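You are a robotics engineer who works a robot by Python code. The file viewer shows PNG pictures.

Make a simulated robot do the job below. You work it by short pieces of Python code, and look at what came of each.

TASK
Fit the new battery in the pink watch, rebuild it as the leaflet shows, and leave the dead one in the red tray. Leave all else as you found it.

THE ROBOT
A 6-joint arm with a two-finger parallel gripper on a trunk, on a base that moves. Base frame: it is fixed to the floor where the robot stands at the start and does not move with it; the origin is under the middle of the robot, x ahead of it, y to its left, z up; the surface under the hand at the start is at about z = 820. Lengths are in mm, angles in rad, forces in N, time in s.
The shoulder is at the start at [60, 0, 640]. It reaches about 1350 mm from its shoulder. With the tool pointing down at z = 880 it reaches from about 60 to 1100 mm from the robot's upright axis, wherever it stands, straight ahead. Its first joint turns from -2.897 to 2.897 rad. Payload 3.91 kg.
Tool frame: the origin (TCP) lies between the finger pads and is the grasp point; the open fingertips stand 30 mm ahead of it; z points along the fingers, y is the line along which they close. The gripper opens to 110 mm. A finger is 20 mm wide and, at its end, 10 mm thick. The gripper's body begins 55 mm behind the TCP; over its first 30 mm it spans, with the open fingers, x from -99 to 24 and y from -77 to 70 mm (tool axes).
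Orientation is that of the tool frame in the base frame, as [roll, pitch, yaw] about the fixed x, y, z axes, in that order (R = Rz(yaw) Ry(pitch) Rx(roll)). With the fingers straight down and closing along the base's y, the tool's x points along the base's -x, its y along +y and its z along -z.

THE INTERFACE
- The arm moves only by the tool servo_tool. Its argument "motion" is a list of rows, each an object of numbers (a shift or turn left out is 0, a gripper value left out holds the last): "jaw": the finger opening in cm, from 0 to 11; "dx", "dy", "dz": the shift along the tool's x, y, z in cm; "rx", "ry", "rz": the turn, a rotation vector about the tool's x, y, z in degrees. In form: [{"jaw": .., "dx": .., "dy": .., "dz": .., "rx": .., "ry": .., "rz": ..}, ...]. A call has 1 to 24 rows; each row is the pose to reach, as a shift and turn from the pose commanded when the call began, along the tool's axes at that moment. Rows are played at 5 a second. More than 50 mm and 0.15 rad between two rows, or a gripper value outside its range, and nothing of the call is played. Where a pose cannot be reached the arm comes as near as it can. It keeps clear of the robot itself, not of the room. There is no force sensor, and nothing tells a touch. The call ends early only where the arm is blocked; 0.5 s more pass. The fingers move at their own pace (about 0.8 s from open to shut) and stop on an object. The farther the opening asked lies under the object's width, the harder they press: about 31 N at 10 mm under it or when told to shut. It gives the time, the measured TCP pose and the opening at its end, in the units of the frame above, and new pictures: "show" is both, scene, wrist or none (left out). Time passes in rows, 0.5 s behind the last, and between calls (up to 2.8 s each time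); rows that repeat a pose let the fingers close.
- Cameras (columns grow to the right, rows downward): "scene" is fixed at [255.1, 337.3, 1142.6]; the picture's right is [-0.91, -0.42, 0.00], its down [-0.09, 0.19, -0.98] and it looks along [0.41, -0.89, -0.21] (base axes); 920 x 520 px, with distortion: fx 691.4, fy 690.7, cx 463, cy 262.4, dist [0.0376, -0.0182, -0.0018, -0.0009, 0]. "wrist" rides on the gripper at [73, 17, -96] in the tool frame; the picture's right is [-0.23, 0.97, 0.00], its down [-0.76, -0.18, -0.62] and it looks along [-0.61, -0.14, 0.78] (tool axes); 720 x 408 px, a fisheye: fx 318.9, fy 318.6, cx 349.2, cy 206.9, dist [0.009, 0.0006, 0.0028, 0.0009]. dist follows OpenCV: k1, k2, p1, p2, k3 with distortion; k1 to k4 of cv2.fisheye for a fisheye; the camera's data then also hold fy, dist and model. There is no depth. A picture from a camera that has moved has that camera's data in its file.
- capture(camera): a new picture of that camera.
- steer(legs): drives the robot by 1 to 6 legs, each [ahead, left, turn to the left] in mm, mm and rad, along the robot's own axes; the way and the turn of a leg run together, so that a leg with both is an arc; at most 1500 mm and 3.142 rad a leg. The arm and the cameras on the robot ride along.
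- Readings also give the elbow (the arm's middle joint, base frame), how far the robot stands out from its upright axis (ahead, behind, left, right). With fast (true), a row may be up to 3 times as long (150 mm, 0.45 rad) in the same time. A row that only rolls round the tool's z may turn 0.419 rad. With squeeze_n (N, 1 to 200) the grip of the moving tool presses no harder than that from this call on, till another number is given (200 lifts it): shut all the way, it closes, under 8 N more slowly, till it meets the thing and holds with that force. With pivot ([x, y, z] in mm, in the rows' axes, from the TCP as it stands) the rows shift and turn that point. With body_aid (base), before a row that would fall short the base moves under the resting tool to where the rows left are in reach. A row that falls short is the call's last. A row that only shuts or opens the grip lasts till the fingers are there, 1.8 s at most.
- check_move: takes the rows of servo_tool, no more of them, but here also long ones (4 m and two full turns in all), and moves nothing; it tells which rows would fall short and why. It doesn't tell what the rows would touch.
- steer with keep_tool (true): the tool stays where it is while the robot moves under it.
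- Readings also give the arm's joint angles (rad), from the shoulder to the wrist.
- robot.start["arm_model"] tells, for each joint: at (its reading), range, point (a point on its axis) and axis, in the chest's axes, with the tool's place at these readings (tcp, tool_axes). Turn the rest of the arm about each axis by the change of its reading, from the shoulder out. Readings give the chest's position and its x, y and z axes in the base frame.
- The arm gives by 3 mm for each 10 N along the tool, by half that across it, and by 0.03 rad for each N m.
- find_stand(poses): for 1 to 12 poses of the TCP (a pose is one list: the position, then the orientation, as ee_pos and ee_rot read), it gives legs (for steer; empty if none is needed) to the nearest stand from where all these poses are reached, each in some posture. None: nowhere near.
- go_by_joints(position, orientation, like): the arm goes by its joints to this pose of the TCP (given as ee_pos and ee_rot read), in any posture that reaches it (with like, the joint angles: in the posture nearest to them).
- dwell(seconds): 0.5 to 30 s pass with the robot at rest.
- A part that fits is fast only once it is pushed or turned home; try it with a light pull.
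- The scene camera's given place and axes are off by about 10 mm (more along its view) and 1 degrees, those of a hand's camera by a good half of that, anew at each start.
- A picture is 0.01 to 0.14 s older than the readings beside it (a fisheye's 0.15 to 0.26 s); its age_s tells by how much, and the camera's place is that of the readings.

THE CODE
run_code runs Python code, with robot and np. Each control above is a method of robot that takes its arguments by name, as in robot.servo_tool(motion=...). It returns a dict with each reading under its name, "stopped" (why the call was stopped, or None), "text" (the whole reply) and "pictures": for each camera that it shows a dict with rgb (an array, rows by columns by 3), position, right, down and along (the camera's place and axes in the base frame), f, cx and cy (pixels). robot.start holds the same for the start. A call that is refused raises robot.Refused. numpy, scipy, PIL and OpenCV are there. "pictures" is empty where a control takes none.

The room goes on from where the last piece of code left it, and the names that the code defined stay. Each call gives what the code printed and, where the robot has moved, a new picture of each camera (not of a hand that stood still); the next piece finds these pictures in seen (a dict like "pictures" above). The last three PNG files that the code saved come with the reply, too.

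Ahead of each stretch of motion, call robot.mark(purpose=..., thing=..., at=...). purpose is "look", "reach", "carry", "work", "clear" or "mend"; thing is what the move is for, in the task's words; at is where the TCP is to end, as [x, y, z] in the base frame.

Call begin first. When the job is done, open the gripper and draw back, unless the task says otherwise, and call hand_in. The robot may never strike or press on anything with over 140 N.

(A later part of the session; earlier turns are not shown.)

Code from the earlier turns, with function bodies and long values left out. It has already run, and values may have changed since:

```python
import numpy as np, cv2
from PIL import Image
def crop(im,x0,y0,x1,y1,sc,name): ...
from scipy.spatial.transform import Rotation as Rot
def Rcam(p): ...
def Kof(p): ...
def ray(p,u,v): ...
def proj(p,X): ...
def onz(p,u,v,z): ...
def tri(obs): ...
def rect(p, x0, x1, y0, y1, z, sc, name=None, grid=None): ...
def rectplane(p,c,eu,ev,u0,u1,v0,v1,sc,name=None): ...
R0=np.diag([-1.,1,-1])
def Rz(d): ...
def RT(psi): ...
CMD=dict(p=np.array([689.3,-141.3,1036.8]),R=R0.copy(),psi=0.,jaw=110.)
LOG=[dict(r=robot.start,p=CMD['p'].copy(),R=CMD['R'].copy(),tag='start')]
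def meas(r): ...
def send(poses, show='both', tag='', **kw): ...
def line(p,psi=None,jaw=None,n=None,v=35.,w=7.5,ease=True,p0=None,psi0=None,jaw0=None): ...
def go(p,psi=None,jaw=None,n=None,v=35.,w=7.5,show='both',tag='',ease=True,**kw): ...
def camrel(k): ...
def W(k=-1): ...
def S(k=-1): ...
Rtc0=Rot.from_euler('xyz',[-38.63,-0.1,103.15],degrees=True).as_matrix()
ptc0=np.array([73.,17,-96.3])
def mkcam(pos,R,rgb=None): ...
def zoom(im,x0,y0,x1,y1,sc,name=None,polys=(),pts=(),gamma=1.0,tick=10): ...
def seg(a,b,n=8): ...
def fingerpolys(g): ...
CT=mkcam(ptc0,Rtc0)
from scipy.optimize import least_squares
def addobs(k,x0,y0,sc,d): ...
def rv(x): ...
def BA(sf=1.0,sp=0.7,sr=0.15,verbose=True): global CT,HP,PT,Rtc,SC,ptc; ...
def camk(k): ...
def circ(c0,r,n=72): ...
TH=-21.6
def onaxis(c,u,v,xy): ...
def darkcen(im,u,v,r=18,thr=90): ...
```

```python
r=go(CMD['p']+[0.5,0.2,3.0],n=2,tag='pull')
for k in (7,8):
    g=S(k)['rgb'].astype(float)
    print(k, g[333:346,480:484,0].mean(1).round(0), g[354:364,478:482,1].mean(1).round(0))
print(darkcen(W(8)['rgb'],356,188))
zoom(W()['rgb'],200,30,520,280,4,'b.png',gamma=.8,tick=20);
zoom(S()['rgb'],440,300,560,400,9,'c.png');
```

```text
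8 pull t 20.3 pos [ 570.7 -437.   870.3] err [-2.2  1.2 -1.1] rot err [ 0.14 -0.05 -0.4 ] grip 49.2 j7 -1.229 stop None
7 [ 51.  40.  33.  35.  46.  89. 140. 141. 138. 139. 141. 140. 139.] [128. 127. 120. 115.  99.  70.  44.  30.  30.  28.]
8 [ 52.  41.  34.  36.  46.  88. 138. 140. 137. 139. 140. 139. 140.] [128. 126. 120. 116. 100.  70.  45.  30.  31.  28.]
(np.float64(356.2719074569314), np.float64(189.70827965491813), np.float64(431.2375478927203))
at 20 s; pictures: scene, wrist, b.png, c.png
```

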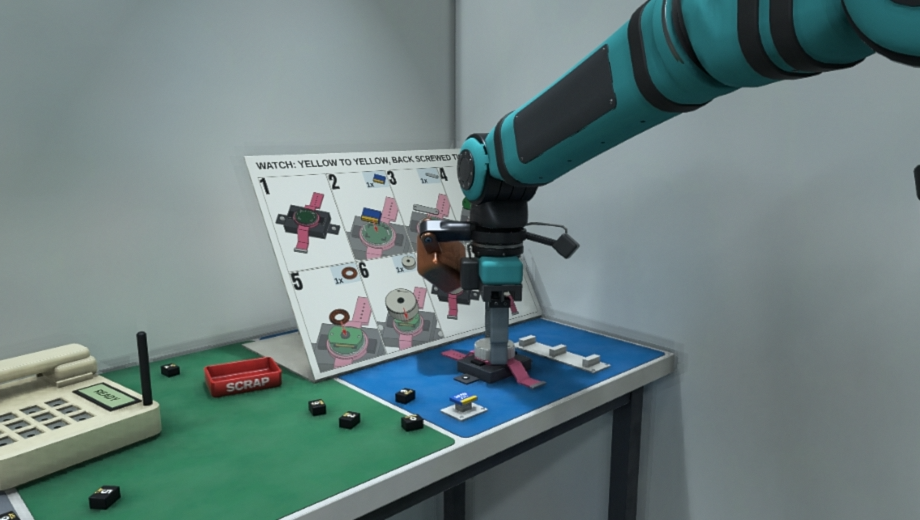

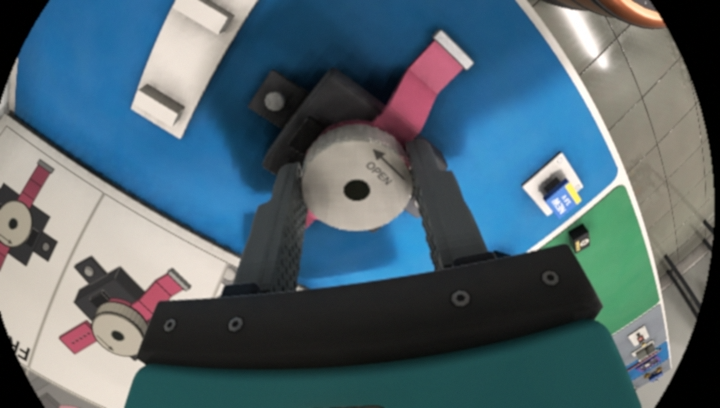

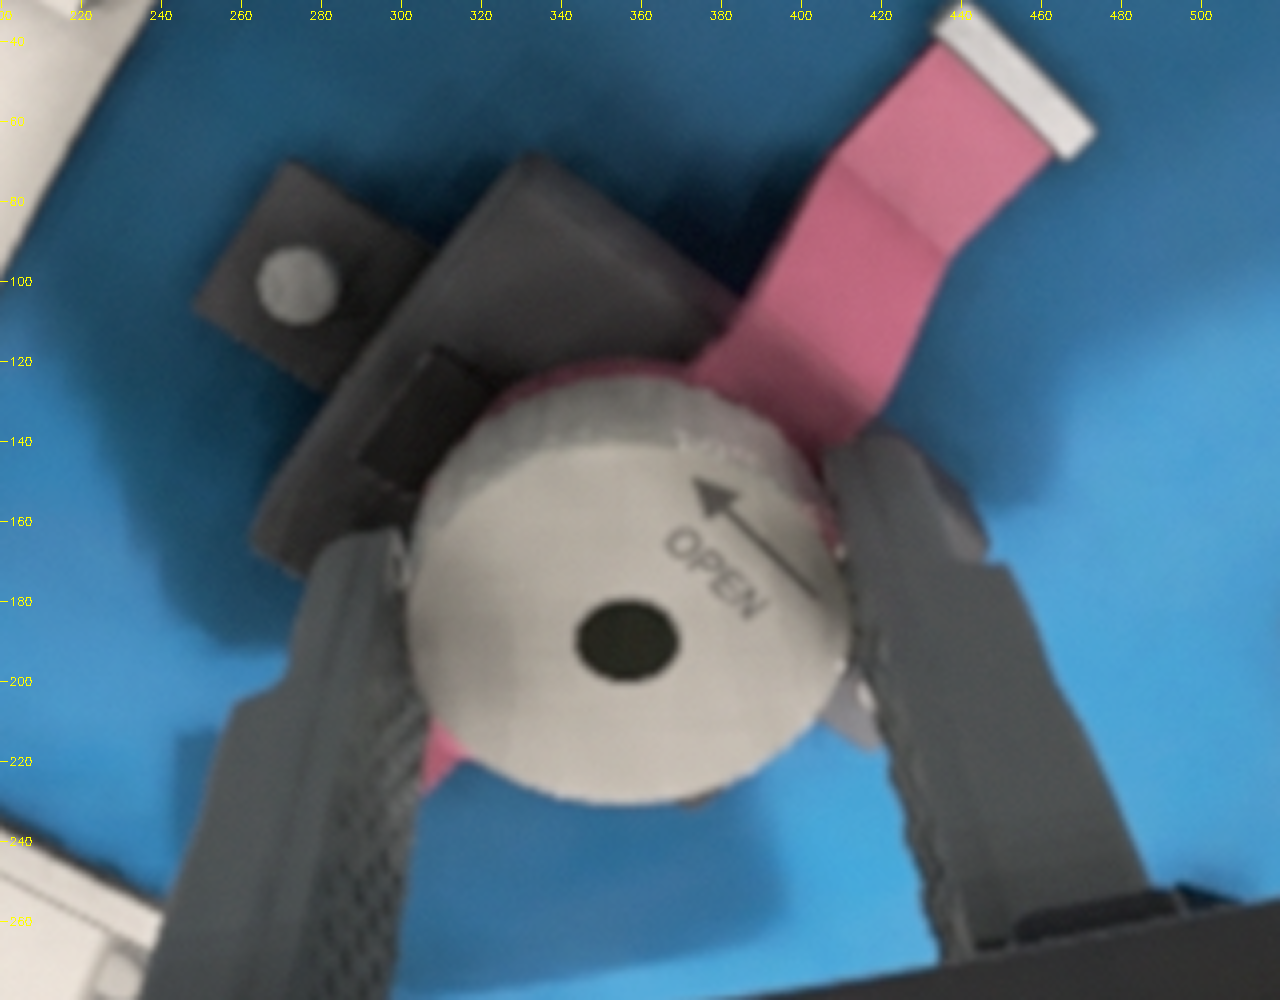

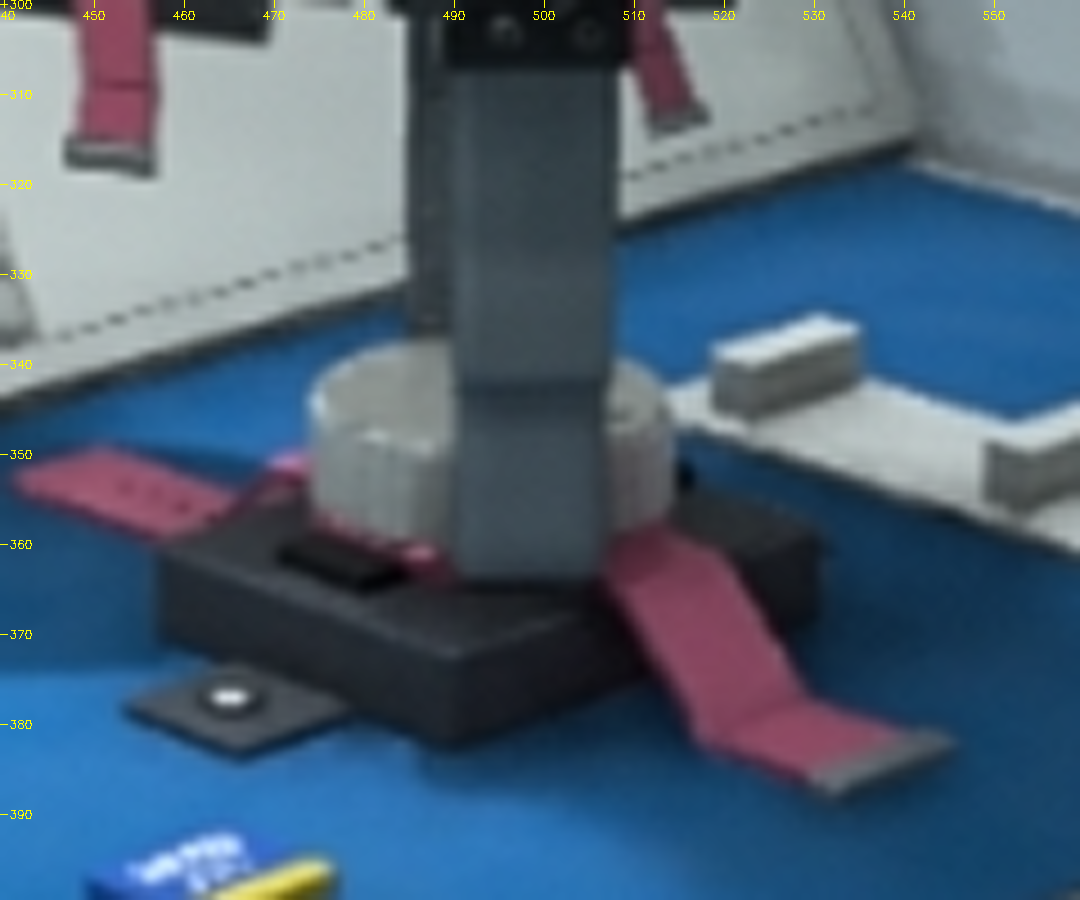

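```python
r=go(CMD['p']+[0,0,-0.5],125,tag='turn3',w=7.5)
for k in (8,9):
    g=S(k)['rgb'].astype(float)
    print(k, g[333:346,480:484,0].mean(1).round(0), g[354:364,478:482,1].mean(1).round(0))
print(darkcen(W(9)['rgb'],356,188))
zoom(W()['rgb'],200,30,520,280,4,'b.png',gamma=.8,tick=20);
zoom(S()['rgb'],440,300,560,400,9,'c.png');
```

```text
9 turn3 t 23.4 pos [ 572.4 -437.   870.2] err [-0.5  1.2 -0.7] rot err [-0.12 -0.33 -0.35] grip 49.2 j7 -2.887 stop None
8 [ 52.  41.  34.  36.  46.  88. 138. 140. 137. 139. 140. 139. 140.] [128. 126. 120. 116. 100.  70.  45.  30.  31.  28.]
9 [ 29.  26.  32.  35.  48.  79.  95. 102. 104. 107. 108. 112. 116.] [103. 102.  98.  90.  76.  56.  35.  22.  24.  24.]
(np.float64(356.16930359796885), np.float64(188.5919474575041), np.float64(434.0480928689884))
at 23 s; pictures: scene, wrist, b.png, c.png
```

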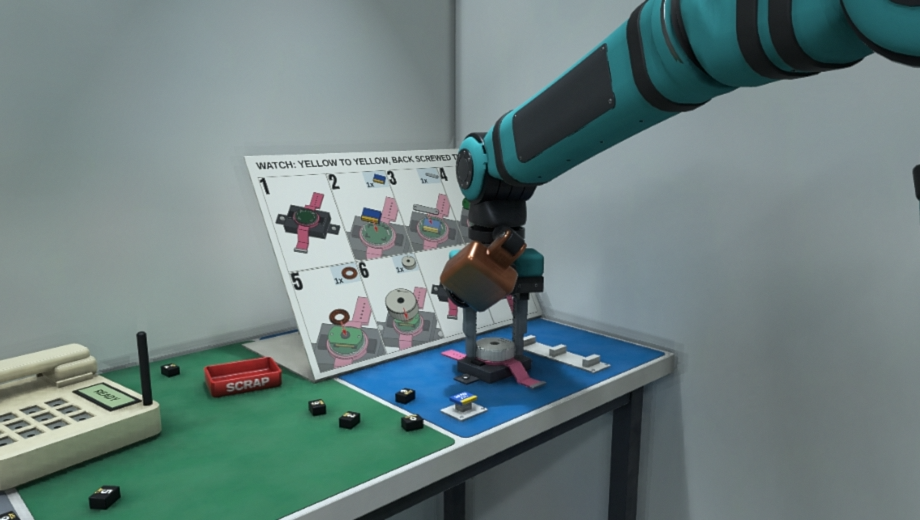

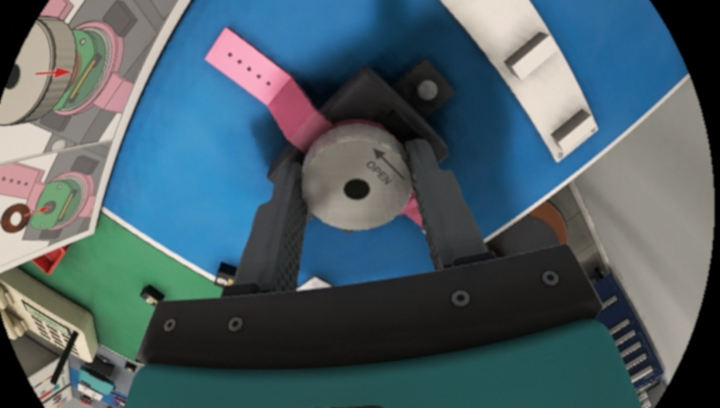

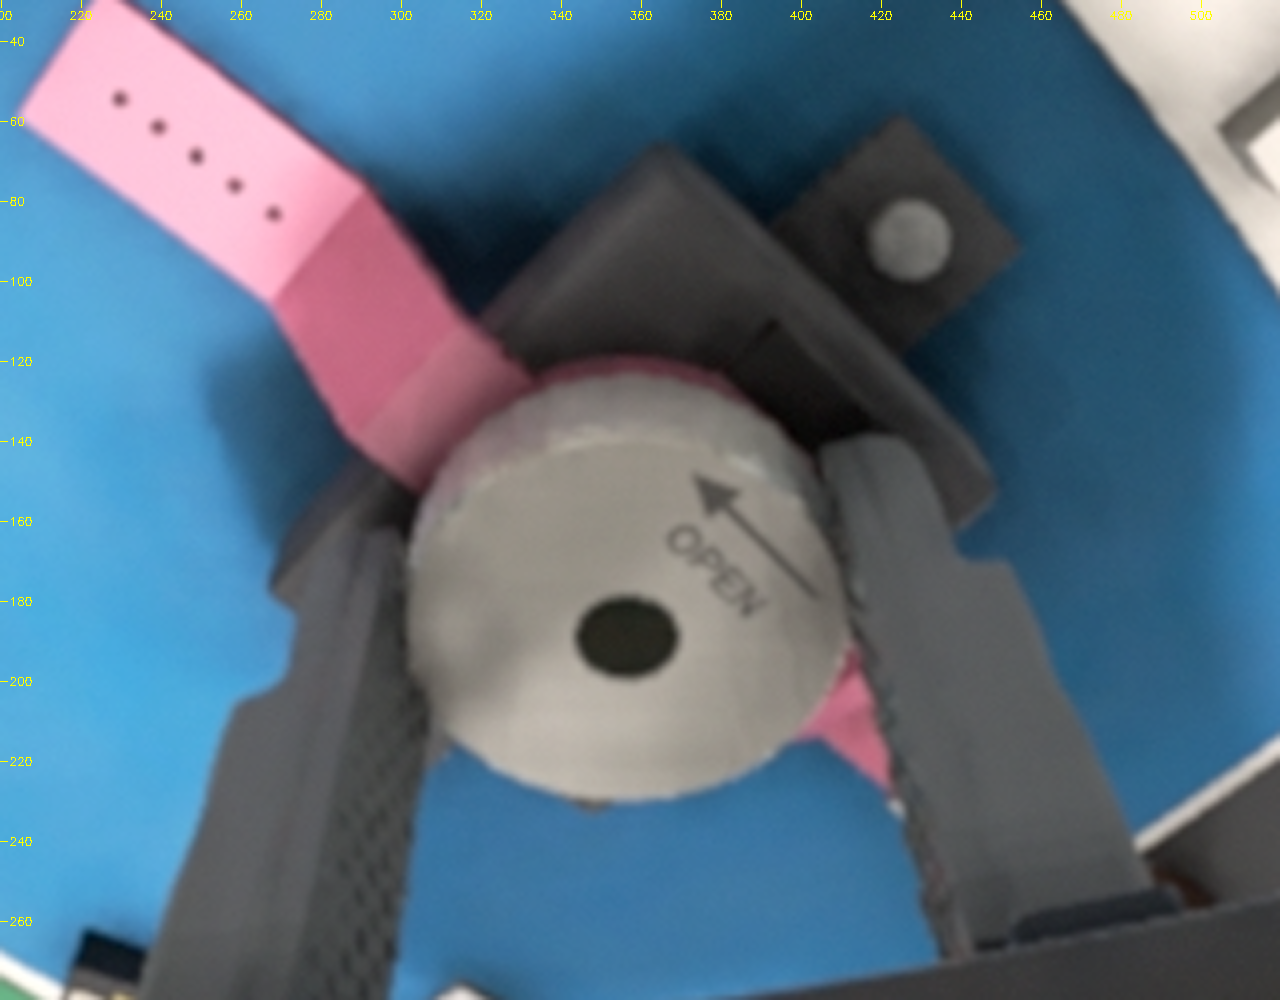

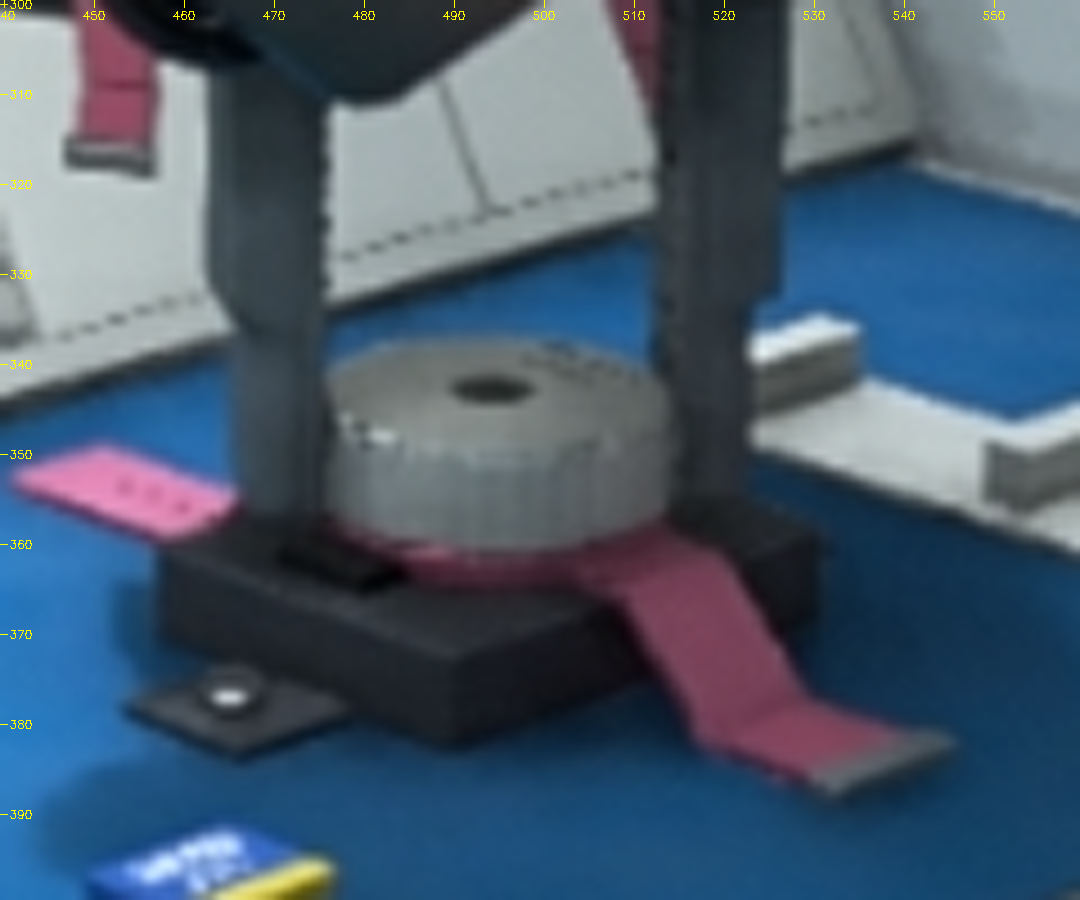

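```python
p=np.array([573.0,-438.0,867.5])
robot.mark(purpose='work',thing="the watch's back",at=p.tolist())
r=send([(p,CMD['R'],62),(p,CMD['R'],62)],show=None,tag='open')
def roll(psi1,jaw=None,step=22.,show='both',tag='roll',**kw):
    # pure rolls; split so that no call spans 180 deg or more
    while True:
        d=psi1-CMD['psi']; last=abs(d)<=176
        tgt=psi1 if last else CMD['psi']+d/2
        n=int(np.ceil(abs(tgt-CMD['psi'])/step))
        r=send([(CMD['p'].copy(),RT(a),jaw) for a in np.linspace(CMD['psi'],tgt,n+1)[1:]],show if last else None,tag,**kw); CMD['psi']=tgt
        if last or r['stopped']: return r
rows=[dict(rz=float(a)) for a in np.linspace(0,325,16)[1:]]
try:
    print(robot.check_move(motion=rows)['text'])
except Exception as e: print(e)
```

```text
10 open t 24.3 pos [ 570.8 -437.1  868.5] err [-2.2  0.9  1. ] rot err [ 0.11  0.04 -0.12] grip 62.1 j7 -2.89 stop None
every row is in reach
at 24 s; pictures: scene, wrist
```

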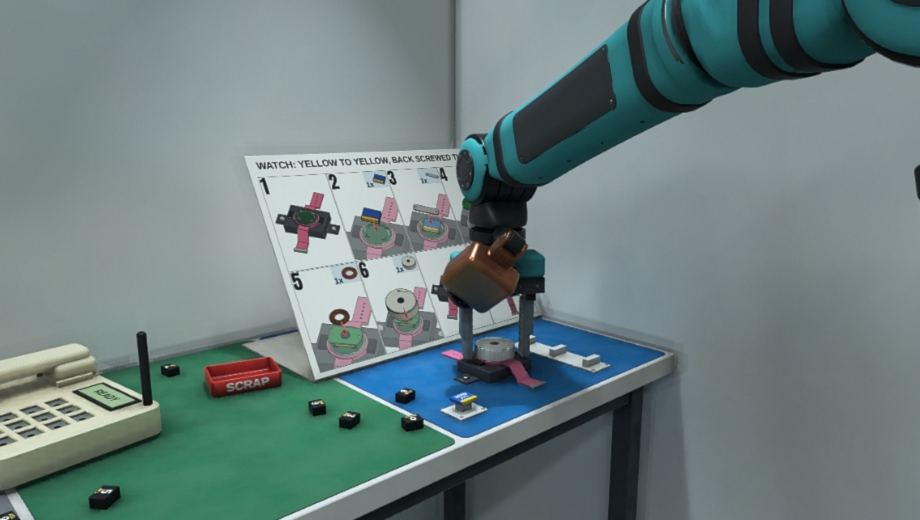

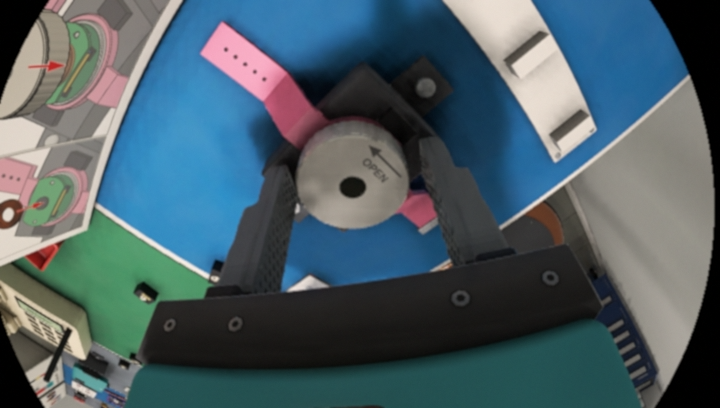

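```python
def send(poses,show='both',tag='',**kw):
    rows=[]; prev=np.zeros(3)
    for p,R,j in poses:
        d=CMD['R'].T@(np.asarray(p)-CMD['p'])/10; v=Rot.from_matrix(CMD['R'].T@R).as_rotvec(degrees=True)
        nv=np.linalg.norm(v)
        if nv>1e-6:
            alt=v*(nv-360)/nv
            if np.linalg.norm(alt-prev)<np.linalg.norm(v-prev): v=alt
        prev=v
        row=dict(dx=d[0],dy=d[1],dz=d[2],rx=v[0],ry=v[1],rz=v[2])
        if j is not None: row['jaw']=j/10
        rows.append({k:round(float(x),5) for k,x in row.items()})
    if show: kw['show']=show
    r=robot.servo_tool(motion=rows,**kw)
    CMD['p']=np.array(poses[-1][0],float); CMD['R']=poses[-1][1].copy()
    for p,R,j in poses:
        if j is not None: CMD['jaw']=j
    LOG.append(dict(r=r,p=CMD['p'].copy(),R=CMD['R'].copy(),tag=tag))
    pm,Rm=meas(r)
    print(len(LOG)-1,tag,'t',r['time'],'pos',pm,'err',(pm-CMD['p']).round(2),'rot err',Rot.from_matrix(Rm@CMD['R'].T).as_rotvec(degrees=True).round(2),'grip',r['grip_width'],'j7',r['joint angles'][-1],'stop',r['stopped'])
    if r['stopped']: print(r['text'])
    return r
def roll(psi1,jaw=None,step=22.,show='both',tag='roll',**kw):
    n=int(np.ceil(abs(psi1-CMD['psi'])/step))
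    r=send([(CMD['p'].copy(),RT(a),jaw) for a in np.linspace(CMD['psi'],psi1,n+1)[1:]],show,tag,**kw); CMD['psi']=psi1
    return r
r=roll(-200,tag='rewind')
u,v,a=darkcen(W()['rgb'],355,186); print(u,v,a)
def intool(u,v,zt): return onz(CT,u,v,zt)
print(intool(u,v,18))
zoom(W()['rgb'],200,30,520,280,4,'b.png',gamma=.8,tick=20);
```

```text
11 rewind t 25.4 pos [ 570.2 -435.4  870.3] err [-2.8  2.6  2.8] rot err [  0.35   0.8  -60.73] grip 62.1 j7 -2.445 stop stopped in row 3: the arm was blocked; the commanded pose is now the measured one
time: 25.4
ee_pos: [570.2, -435.4, 870.3]
ee_rot: [3.135, 0.013, -1.409]
grip_width: 62.1
joint angles: [0.707, 0.159, 0.0, 1.754, 0.003, 1.239, -2.445]
elbow: [165.1, -90.4, 1216.6]
joints allow a turn about the tool's z of: [5.411, -0.524]
robot x, y, heading: [-0.4, -2.3, 0.002]
stands out: [645.0, 305.0, 305.0, 538.0]
chest position: [61.9, -2.0, 637.4]
chest axes: [[1.0, -0.0003, -0.0031], [0.0003, 1.0, 0.0019], [0.0031, -0.0019, 1.0]]
stopped in row 3: the arm was blocked; the commanded pose is now the measured one
351.2229843699867 186.1732823027914 439.4159113796576
[-0.77720987 -2.11459946 18.        ]
at 25 s; pictures: scene, wrist, b.png
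```

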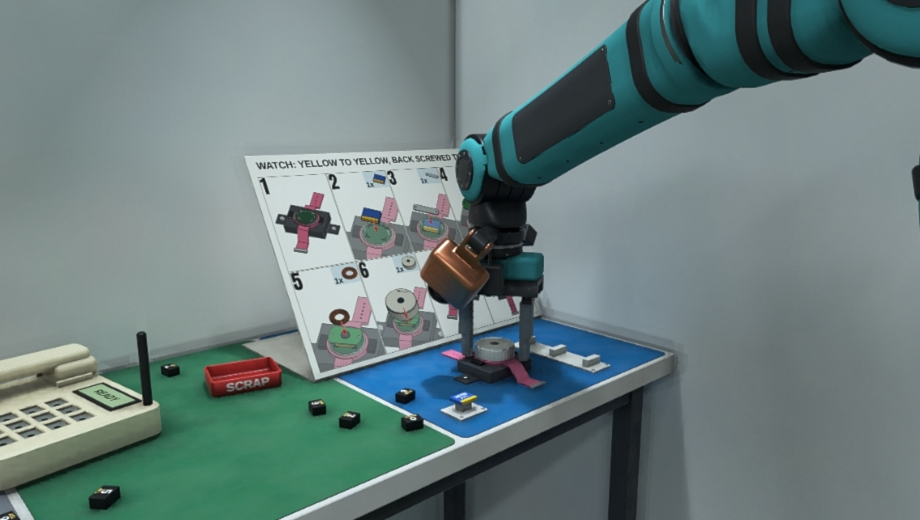

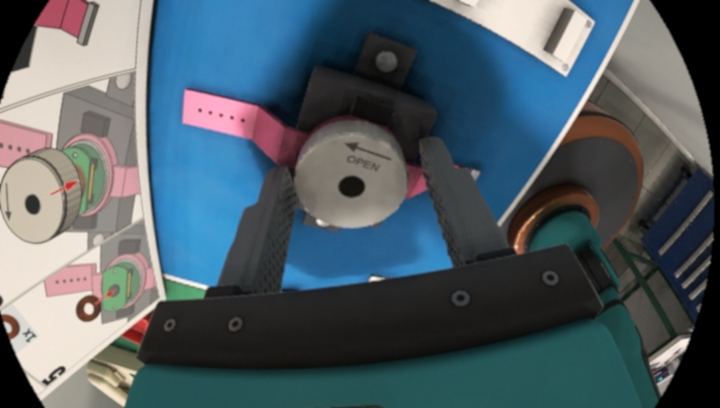

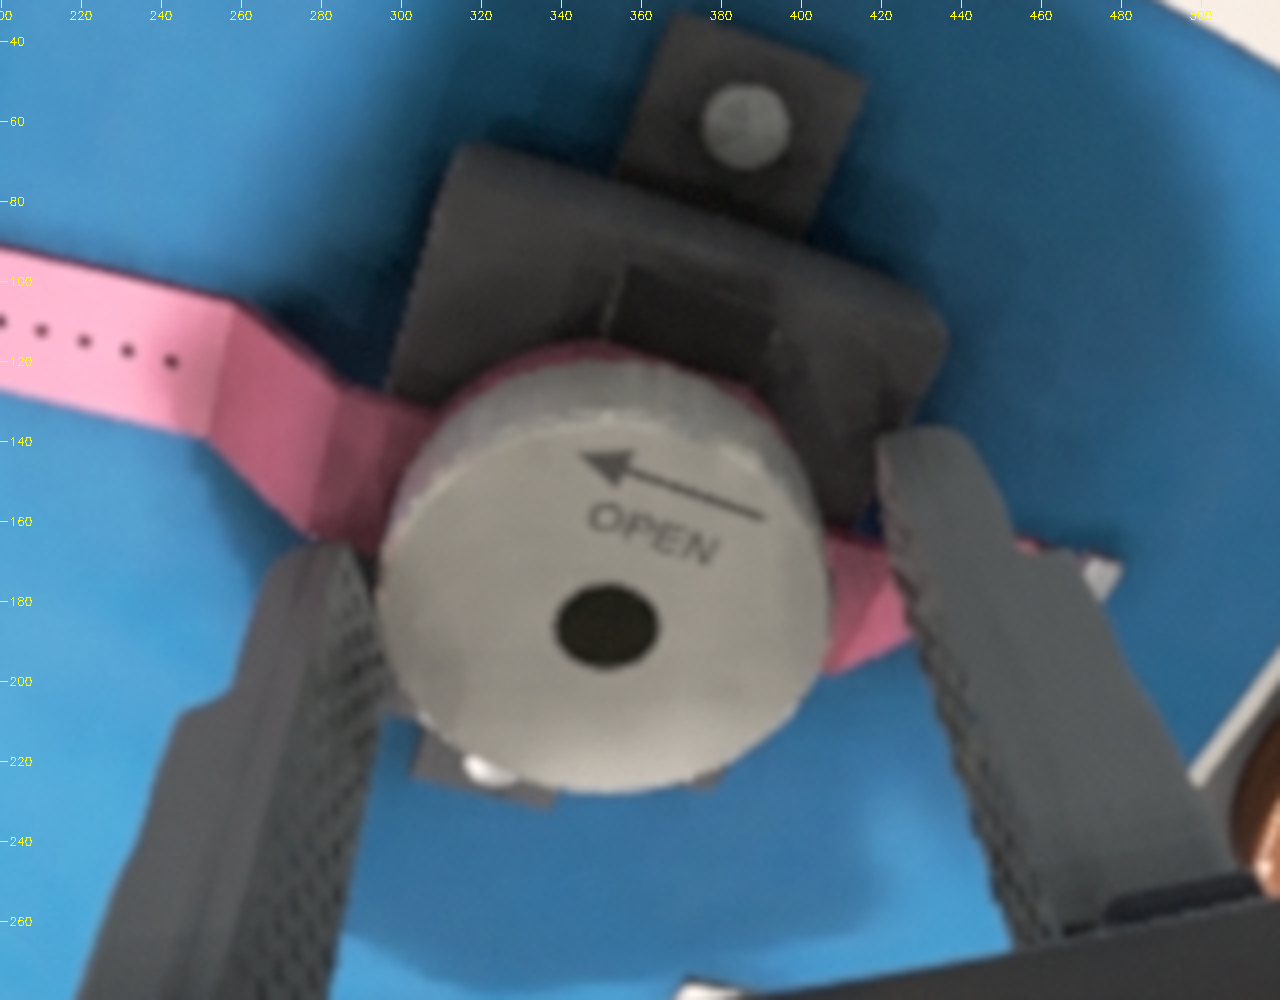

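```python
CMD['p'],CMD['R']=meas(r); CMD['psi']=np.degrees(r['ee_rot'][2])+180
LOG[11]['p']=CMD['p'].copy(); LOG[11]['R']=CMD['R'].copy(); LOG[11]['loose']=2
print(CMD)
addobs(9,200,30,4,dict(scR=(910,240),tFR=(903,114),tNR=(1022,247),hFR=(660,160),hNR=(998,492),h1=(273,214),h3=(196,156),h5=(120,98),seL=(15,116),sFR=(462,318),sFL=(345,428),gFR=(366,186),gFL=(272,304)))
addobs(11,200,30,4,dict(scR=(746,126),tFR=(673,10),tNR=(866,78),hFR=(458,152),hNR=(948,332),h1=(171,361),h3=(84,341),sFR=(336,380),sFL=(306,535),gFR=(235,301),gFL=(208,438),sNR=(905,545),buR=(1122,566)))
addobs(7,200,30,4,dict(sNR=(742,305),sNL=(885,400)))
addobs(6,200,30,4,dict(sNL=(390,345),sNR=(318,487)))
addobs(4,240,70,6,dict(sFL=(797,135),sFR=(1042,243)))
addobs(3,190,0,4,dict(sFL=(714,305),sFR=(851,373),gFL=(773,181),gFR=(893,250)))
addobs('S',440,300,9,dict(sNR=(722,553),sNL=(620,600)))
sd,names=BA(sr=0.4,sp=1.2)
for n in ['sFR','sFL','sNR','sNL','gFR','gFL','cap']: print(n,(Rz(TH).T@(PT[n]-[*PT['cap'][:2],0])).round(1))
for k in (5,6,7,9,11):
    p,R=HP[k]; print(k,p.round(1),(p+R@[0,0,30]).round(1),Rot.from_matrix(R@R0.T).as_euler('xyz',degrees=True).round(2))
zoom(S(11)['rgb'],440,300,560,400,10,'c.png');
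```

```text
{'p': array([ 570.2, -435.4,  870.3]), 'R': array([[ 0.16107772, -0.98690425, -0.00860059],
       [-0.98685611, -0.16117241,  0.01176756],
       [-0.01299963,  0.00659205, -0.99989377]]), 'psi': np.float64(99.27024666606701), 'jaw': 62}
cam [ 5.68 -2.79 -1.14 -0.49 -0.44 -0.98] [0.47 0.53 0.51 0.26 0.29 0.35] scene [ -5.07   2.88 -11.25  -1.07  -0.02   1.38]
2 [-0.29  0.88  0.21  0.2   0.37 -0.06] rms 0.43
1 [-1.88 -0.83 -1.75  0.62 -0.41  0.53] rms 0.35
0 [-0.02 -0.85  0.11  0.19  0.12 -0.17] rms 0.29
3 [ 0.44  0.79 -0.52 -0.29  0.16  1.5 ] rms 0.27
4 [-0.24  0.16  2.3   0.01  0.24  0.09] rms 0.35
5 [0.8  0.32 1.25 0.09 0.12 2.15] rms 0.43
6 [ 0.65  1.23  1.3  -0.17 -0.27 -1.77] rms 0.54
7 [-1.95 -0.07 -0.32 -0.14  0.3  -2.49] rms 0.5
9 [ 1.38 -1.73 -1.48  0.3  -0.28 -1.92] rms 0.88
11 [ 1.51 -0.79 -2.53 -3.25  1.26  1.08] rms 0.51
fing [[0.4, 0.3], [0.2, 0.7], [-0.0, -0.7], [-0.8, 0.1], [0.5, 0.2], [0.5, 0.3], [-0.1, -1.2], [-0.7, 1.1], [-0.1, 0.4], [0.8, 1.0], [0.7, -0.5]]
sFR [ 35.8 -10.4 833.1]
sFL [ 34.8  10.4 833.4]
sNR [-34.7 -10.8 833.8]
sNL [-35.   10.5 832.6]
gFR [ 51.6 -10.  816.9]
gFL [ 51.3   9.9 816.8]
cap [  0.    0.  850.6]
5 [ 573.2 -438.1  867.3] [ 573.2 -438.1  837.3] [-7.0000e-02 -5.0000e-02 -1.5877e+02]
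6 [ 573.1 -437.2  867.7] [ 573.1 -437.2  837.7] [  0.12  -0.14 -71.01]
7 [ 570.4 -438.5  868.1] [ 570.4 -438.5  838.1] [1.000e-02 1.900e-01 2.857e+01]
9 [ 574.3 -439.9  869.4] [ 574.4 -439.8  839.4] [-2.300e-01 -5.000e-02  1.239e+02]
11 [ 571.7 -436.2  867.8] [ 571.1 -436.8  837.8] [ 1.4   0.97 99.89]
at 25 s; pictures: c.png
```

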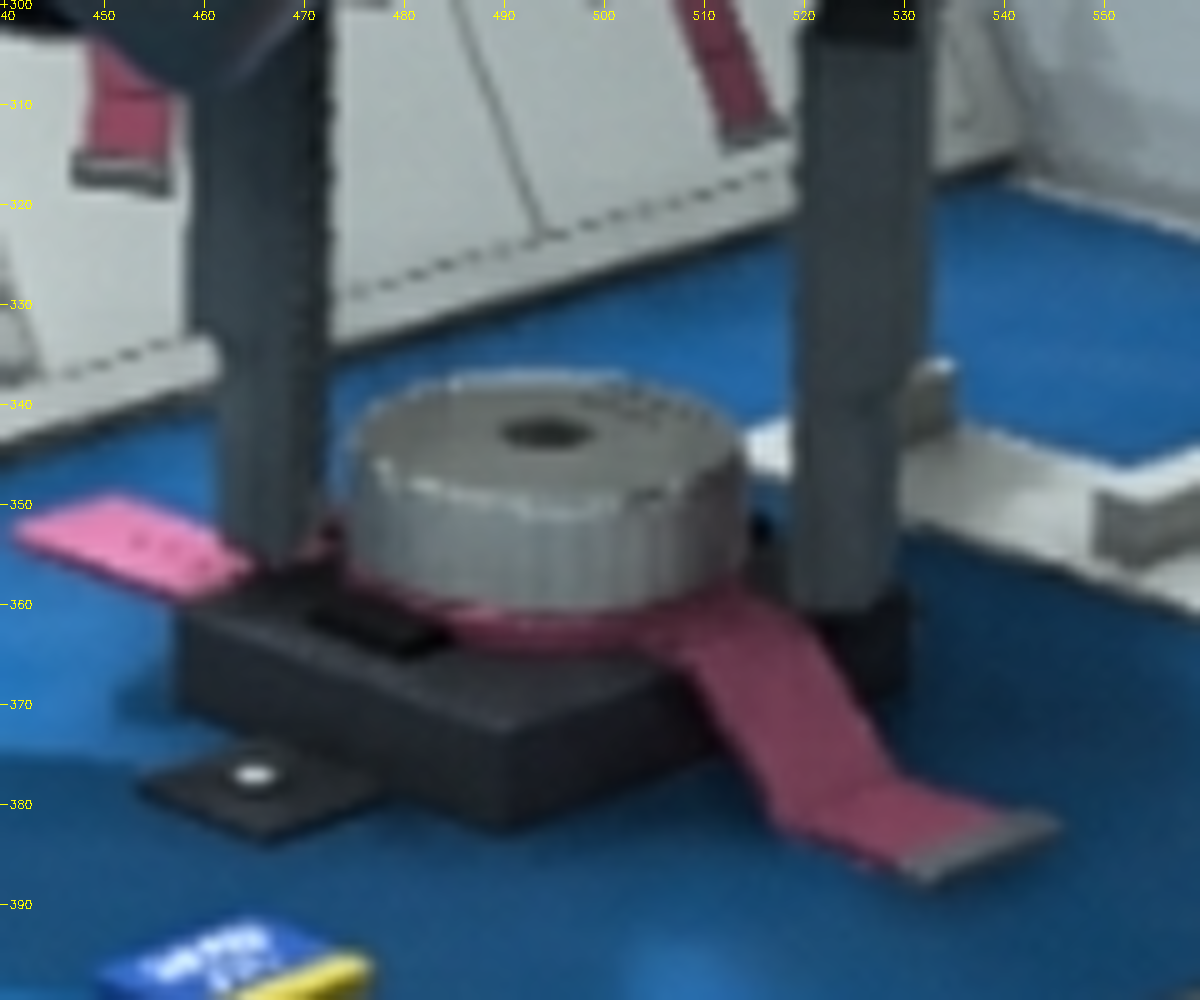

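```python
p=np.array([571.3,-436.8,871.5]); a0=CMD['psi']
angs=[a0-7,a0-15]+list(np.linspace(a0-15,-200,23)[1:])
r=send([(p,RT(a),None) for a in angs],tag='rewind'); 
if not r['stopped']: CMD['psi']=-200
u,v,a=darkcen(W()['rgb'],355,183); print(u,v,a)
print(intool(u,v,20))
zoom(W()['rgb'],200,30,520,280,4,'b.png',gamma=.8,tick=20);
```

```text
12 rewind t 30.8 pos [ 572.3 -435.8  870.8] err [ 1.   1.  -0.7] rot err [-0.31 -0.25  0.29] grip 62.1 j7 2.779 stop None
357.8164922918893 184.89291069194894 455.9660056657223
[-2.09353666  0.60655266 20.        ]
at 31 s; pictures: scene, wrist, b.png
```

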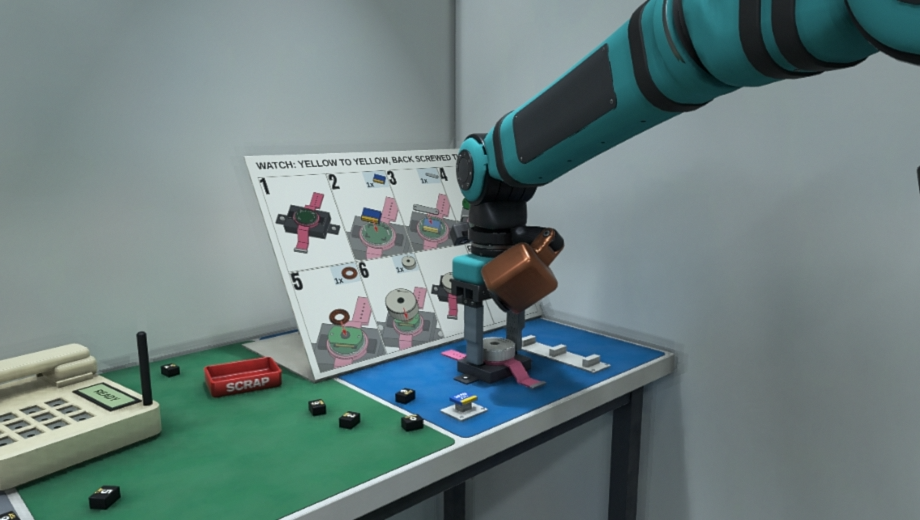

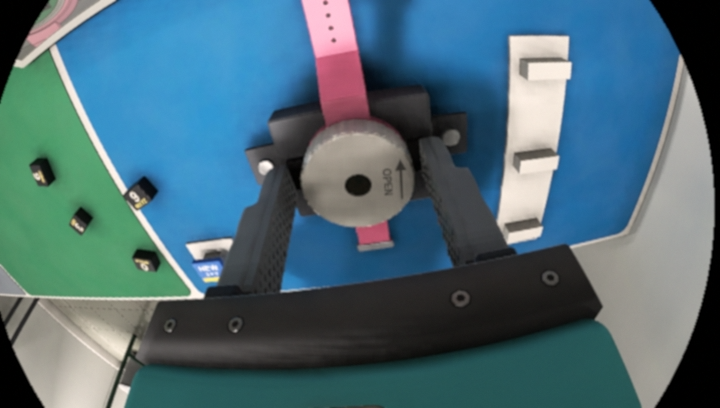

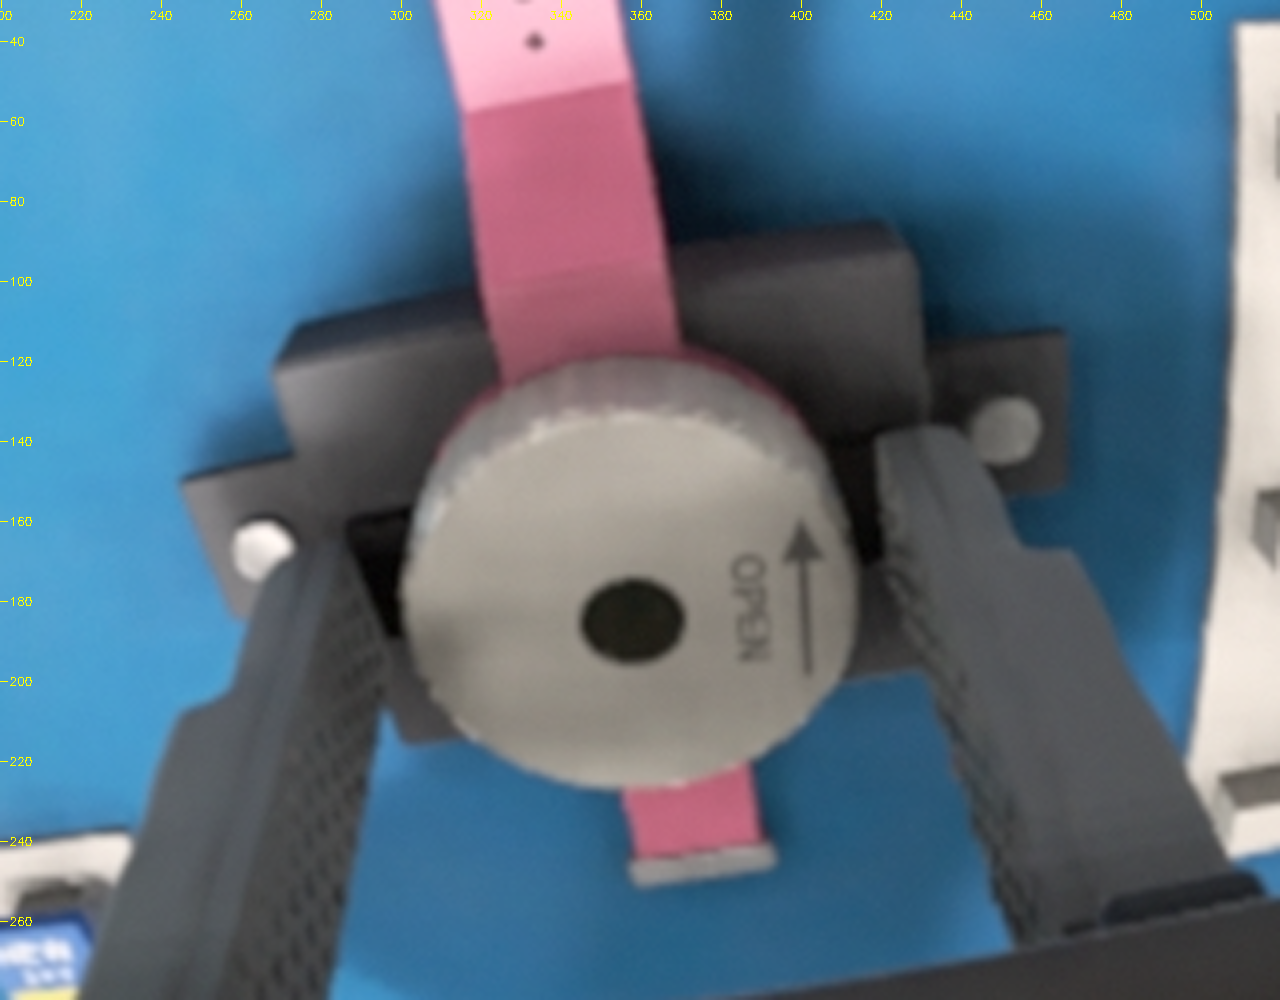

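```python
from scipy.ndimage import map_coordinates, gaussian_filter, gaussian_filter1d
WC=np.array([*PT['cap'][:2],0.]); RW=Rz(TH)
def w2b(q): return np.asarray(q,float)@RW.T+WC
def b2w(p): return (np.asarray(p,float)-WC)@RW
M=dict(zp=816.3,ra0=-93.5,ra1=51.6,rb0=-121.2,rb1=-84.1, zr=827.,rw=4.5,rn=-75.,rm=-20.,rf=35.2,rsb0=-115.4,rsb1=-89.5,
       ba0=-83.6,ba1=-49.,bb0=95.1,bb1=135.9, zs=816.5,sw=10.,se=92.5,sg=51.5,ss=35.,zs2=833.3,ha=29.6,hb=37.7,zh=828.5,ta=11.7,tb=60.,ztab=816.,bu=-76.1,buw=12.3,zbu=817.,
       zm=814.5,mL=160.,mN=-105.,mR=-230.,h0=58.2,hs=6.05)
def edges(M):
    E=[]
    def add(a,b,out,kind): E.append((np.array(a,float),np.array(b,float),np.array(out,float),kind))
    def rectE(a0,a1,b0,b1,z,kind,which='NFRL'):
        if 'N' in which: add([a0,b0,z],[a0,b1,z],[-1,0,0],kind)
        if 'F' in which: add([a1,b0,z],[a1,b1,z],[1,0,0],kind)
        if 'R' in which: add([a0,b0,z],[a1,b0,z],[0,-1,0],kind)
        if 'L' in which: add([a0,b1,z],[a1,b1,z],[0,1,0],kind)
    rectE(M['ra0'],M['ra1'],M['rb0'],M['rb1'],M['zp'],'w')
    rectE(M['ba0'],M['ba1'],M['bb0'],M['bb1'],M['zp'],'w')
    for n in ('rn','rm','rf'): rectE(M[n]-M['rw'],M[n]+M['rw'],M['rsb0'],M['rsb1'],M['zr'],'w')
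    rectE(M['sg'],M['se'],-M['sw'],M['sw'],M['zs'],'p','FRL')
    rectE(-71,-M['sg'],-M['sw'],M['sw'],M['zs'],'p','RL')
    for s in(-1,1):
        for t in (-1,1):
            add([t*M['ss'],s*M['sw'],M['zs2']],[t*M['sg'],s*M['sw'],M['zs']],[0,s,0],'p')
            add([t*27,s*M['sw'],M['zs2']],[t*M['ss'],s*M['sw'],M['zs2']],[0,s,0],'p')
    rectE(M['bu'],M['bu']+5,-M['buw'],M['buw'],M['zbu'],'g','N')
    rectE(-M['ha'],M['ha'],-M['hb'],M['hb'],M['zh'],'far')
    rectE(-M['ta'],M['ta'],M['hb'],M['tb'],M['ztab'],'far','NFL'); rectE(-M['ta'],M['ta'],-M['tb'],-M['hb'],M['ztab'],'far','NFR')
    add([-90,M['mL'],M['zm']],[110,M['mL'],M['zm']],[0,-1,0],'w')
    add([M['mN'],-190,M['zm']],[M['mN'],140,M['zm']],[1,0,0],'w')
    return E
EXTRA=[]   # extra occluding boxes (lo,hi) in the watch frame
def hitbox(o,X,lo,hi):
    d=X-o; 
    with np.errstate(divide='ignore',invalid='ignore'):
        t0=(np.array(lo)-o)/d; t1=(np.array(hi)-o)/d
    a=np.minimum(t0,t1).max(-1); b=np.maximum(t0,t1).min(-1)
    return (a<b)&(a<1-2.5/np.linalg.norm(d,axis=-1))&(b>0)
def visible(Q,p,R,jaw,held=None,ztop=851):
    cam=p+R@ptc; o=b2w(cam); v=np.ones(len(Q),bool)
    B=[([-30,-38,810],[30,38,828]),([-27,-27,828],[27,27,ztop]),([-76,103,810],[-54,128,833]),([-52,-11,810],[-35,11,816]),([35,-11,810],[52,11,816]),([-36,-11,826],[36,11,832.5])]+[([M[n]-4.5,M['rsb0'],810],[M[n]+4.5,M['rsb1'],M['zr']-.6]) for n in('rn','rm','rf')]+EXTRA
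    for lo,hi in B: v&=~hitbox(o,Q,lo,hi)
    T=(w2b(Q)-p)@R; g=jaw/2
    TB=[([-12,g-2,-60],[12,g+12,32]),([-12,-g-12,-60],[12,-g+2,32]),([-12,g,-60],[12,g+19,12]),([-12,-g-19,-60],[12,-g,12]),([-16,g-2,-60],[16,g+24,-36]),([-16,-g-24,-60],[16,-g+2,-36])]
    if held: TB.append(held)
    for lo,hi in TB: v&=~hitbox(ptc,T,lo,hi)
    uv=proj(CT,T); u_,v_=uv.T
    body=np.interp(u_,[130,158,300,450,567,605,640],[400,296,285,263,240,310,400])
    v&=(v_<body-3)&(v_>8)&(u_>8)&(u_<712)&(v_<400)&(np.hypot(u_-349,v_-207)<345)
    return v
def feat(im):
    f=im.astype(float); f=np.stack([gaussian_filter(f[...,i],0.6) for i in range(3)],-1)
    return dict(w=f[...,0],p=f[...,0],g=f[...,0],far=255*(f[...,2]-f[...,0])/(f[...,2]+f[...,0]+20)*-1)
def scan(F,uv,nrm,rng,minstr=4,sig=None):
    # edge where F falls along nrm
    s=np.arange(-rng-1,rng+1.01,0.25); tan=nrm[:,::-1]*[1,-1]; pr=0
    for t in(-1,0,1):
        q=uv[:,None]+s[None,:,None]*nrm[:,None]+t*tan[:,None]; pr=pr+map_coordinates(F,[q[...,1],q[...,0]],order=1,mode='nearest')/3
    d=-gaussian_filter1d(pr,2.0,axis=1,order=1,mode='nearest')*4
    sc=d*np.exp(-s**2/(2*(sig or rng)**2)); sc[:,:4]=-1; sc[:,-4:]=-1
    i=sc.argmax(1); ar=np.arange(len(uv))
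    for _ in range(4):
        i=np.clip(i+(d[ar,np.minimum(i+1,len(s)-1)]>d[ar,i])*1-(d[ar,np.maximum(i-1,0)]>d[ar,i])*1,1,len(s)-2)
    a,b,c_=d[ar,i-1],d[ar,i],d[ar,i+1]; off=s[i]+0.25*np.clip(0.5*(a-c_)/np.minimum(a-2*b+c_,-1e-9),-1,1)
    ok=(b>minstr)&(np.abs(off)<rng)&(b>=a)&(b>=c_)
    return uv+off[:,None]*nrm,ok,b
def samples(M):
    I=[];T=[]
    for i,(a,b,o,k) in enumerate(edges(M0)):
        L=np.linalg.norm(b-a); n=max(1,int((L-3)/(2.5 if L<160 else 8))); t=np.linspace(2/L,1-2/L,n) if n>1 else np.array([.5]); I+=[i]*n; T+=list(t)
    return np.array(I),np.array(T)
M0=dict(M); SI,ST=samples(M)
def mpts(M):
    E=edges(M); A=np.array([e[0] for e in E]); B=np.array([e[1] for e in E]); return A[SI]+(B-A)[SI]*ST[:,None],(B-A)[SI],np.array([e[2] for e in E])[SI],np.array([e[3] for e in E])[SI]
def matches(im,p,R,jaw,rng,held=None,ztop=851,F=None):
    F=F or feat(im); Q,D,O,K=mpts(M); c=mkcam(p+R@ptc,R@Rtc); v=visible(Q,p,R,jaw,held,ztop)
    o=b2w(c['position']); facing=((o-Q)*O).sum(1)>0
    v&=~((K=='far')&facing)
    uv=proj(c,w2b(Q)); t=proj(c,w2b(Q+D/np.linalg.norm(D,axis=1)[:,None]*.1))-uv; t/=np.linalg.norm(t,axis=1)[:,None]; n=t[:,::-1]*[1,-1]
    n*=np.sign(((proj(c,w2b(Q+O*.1))-uv)*n).sum(1))[:,None]
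    out=np.zeros_like(uv); ok=np.zeros(len(Q),bool)
    for k in set(K):
        m=v&(K==k)
        if m.any(): out[m],ok[m],_=scan(F[k],uv[m],n[m],rng,6)
    i=np.where(ok)[0]; return i,out[i],n[i]
def track(k,p=None,R=None,held=None,ztop=851,im=None,show=None,quiet=False):
    k=k%len(LOG); L=LOG[k]; im=W(k)['rgb'] if im is None else im; jaw=L['r']['grip_width']; F=feat(im)
    p0=L['p'] if p is None else p; R0_=L['R'] if R is None else R; x=np.zeros(6); Q=w2b(mpts(M)[0])
    pose=lambda x:(p0+x[:3],rv(x[3:]/100)@R0_)
    for rng,fs in((9,2),(6,1),(3,.5),(2,.3),(2,.3)):
        i,uv,n=matches(im,*pose(x),jaw,rng,held,ztop,F)
        def res(x):
            p,R=pose(x); return np.r_[((proj(mkcam(p+R@ptc,R@Rtc),Q[i])-uv)*n).sum(1),x[:3]/15,x[3:]/10]
        s=least_squares(res,x,loss='cauchy',f_scale=fs); x=s.x
    p,R=pose(x); e=res(x)[:-6]; HP[k]=(p,R)
    if not quiet: print('track',k,'tcp w',b2w(p).round(2),'tip w',b2w(p+R@[0,0,30]).round(2),'rpy',Rot.from_matrix(RW.T@R@R0.T).as_euler('xyz',degrees=True).round(2),'vs cmd',(p-L['p']).round(2),np.degrees(Rot.from_matrix(R@L['R'].T).as_rotvec()).round(2),'n',len(i),'inl',int((abs(e)<.6).sum()),'med',np.median(abs(e)).round(2))
    if show:
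        c=mkcam(p+R@ptc,R@Rtc); zoom(im,100,0,620,300,2.75 and 3,show,polys=[proj(c,w2b(seg(a,b,20))) for a,b,_,_ in edges(M)],pts=uv,tick=40)
    return p,R
for k,uvs in {1:[(365,8),(408,63),(240,10),(150,128)],3:[(117,100),(112,140),(200,200),(340,260)]}.items():
    for uv in uvs: print(k,b2w(onz(camk(k),*uv,814.5)).round(1))
def rectw(c,a0,a1,b0,b1,z,sc,name=None,grid=10,polys=(),gamma=1):
    A,B=np.meshgrid(np.arange(a1,a0,-1/sc),np.arange(b1,b0,-1/sc),indexing='ij')
    uv=proj(c,w2b(np.stack([A,B,np.full_like(A,z)],-1))).astype(np.float32); im=cv2.remap(c['rgb'],uv[...,0],uv[...,1],cv2.INTER_CUBIC)
    if gamma!=1: im=(255*(im/255.)**gamma).astype(np.uint8)
    for pl in polys:
        pl=np.asarray(pl); cv2.polylines(im,[np.round(np.stack([(b1-pl[:,1])*sc,(a1-pl[:,0])*sc],1)*16).astype(np.int32)],False,(255,0,0),1,cv2.LINE_AA,4)
    if grid:
        for g in np.arange(np.ceil(a0/grid)*grid,a1,grid):
            r_=int(round((a1-g)*sc)); cv2.line(im,(0,r_),(10,r_),(255,255,0),1); cv2.putText(im,'%g'%g,(12,r_+4),0,0.4,(255,255,0),1)
        for g in np.arange(np.ceil(b0/grid)*grid,b1,grid):
            c_=int(round((b1-g)*sc)); cv2.line(im,(c_,0),(c_,10),(255,255,0),1); cv2.putText(im,'%g'%g,(c_-12,22),0,0.4,(255,255,0),1)
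    if name: Image.fromarray(im).save(name)
    return im
rectw(camk(1),-150,150,-260,260,814.5,2.7,'a.png',20); rectw(camk(3),-150,150,-260,260,814.5,2.7,'b.png',20);
```

```text
1 [-44.6 159.5 814.5]
1 [ 16.1 157.7 814.5]
1 [-115.5   83.7  814.5]
1 [-114.6  -73.2  814.5]
3 [-56.5 156.8 814.5]
3 [-92.1 157.2 814.5]
3 [-111.4   72.6  814.5]
3 [-115.1  -55.   814.5]
at 31 s; pictures: a.png, b.png
```

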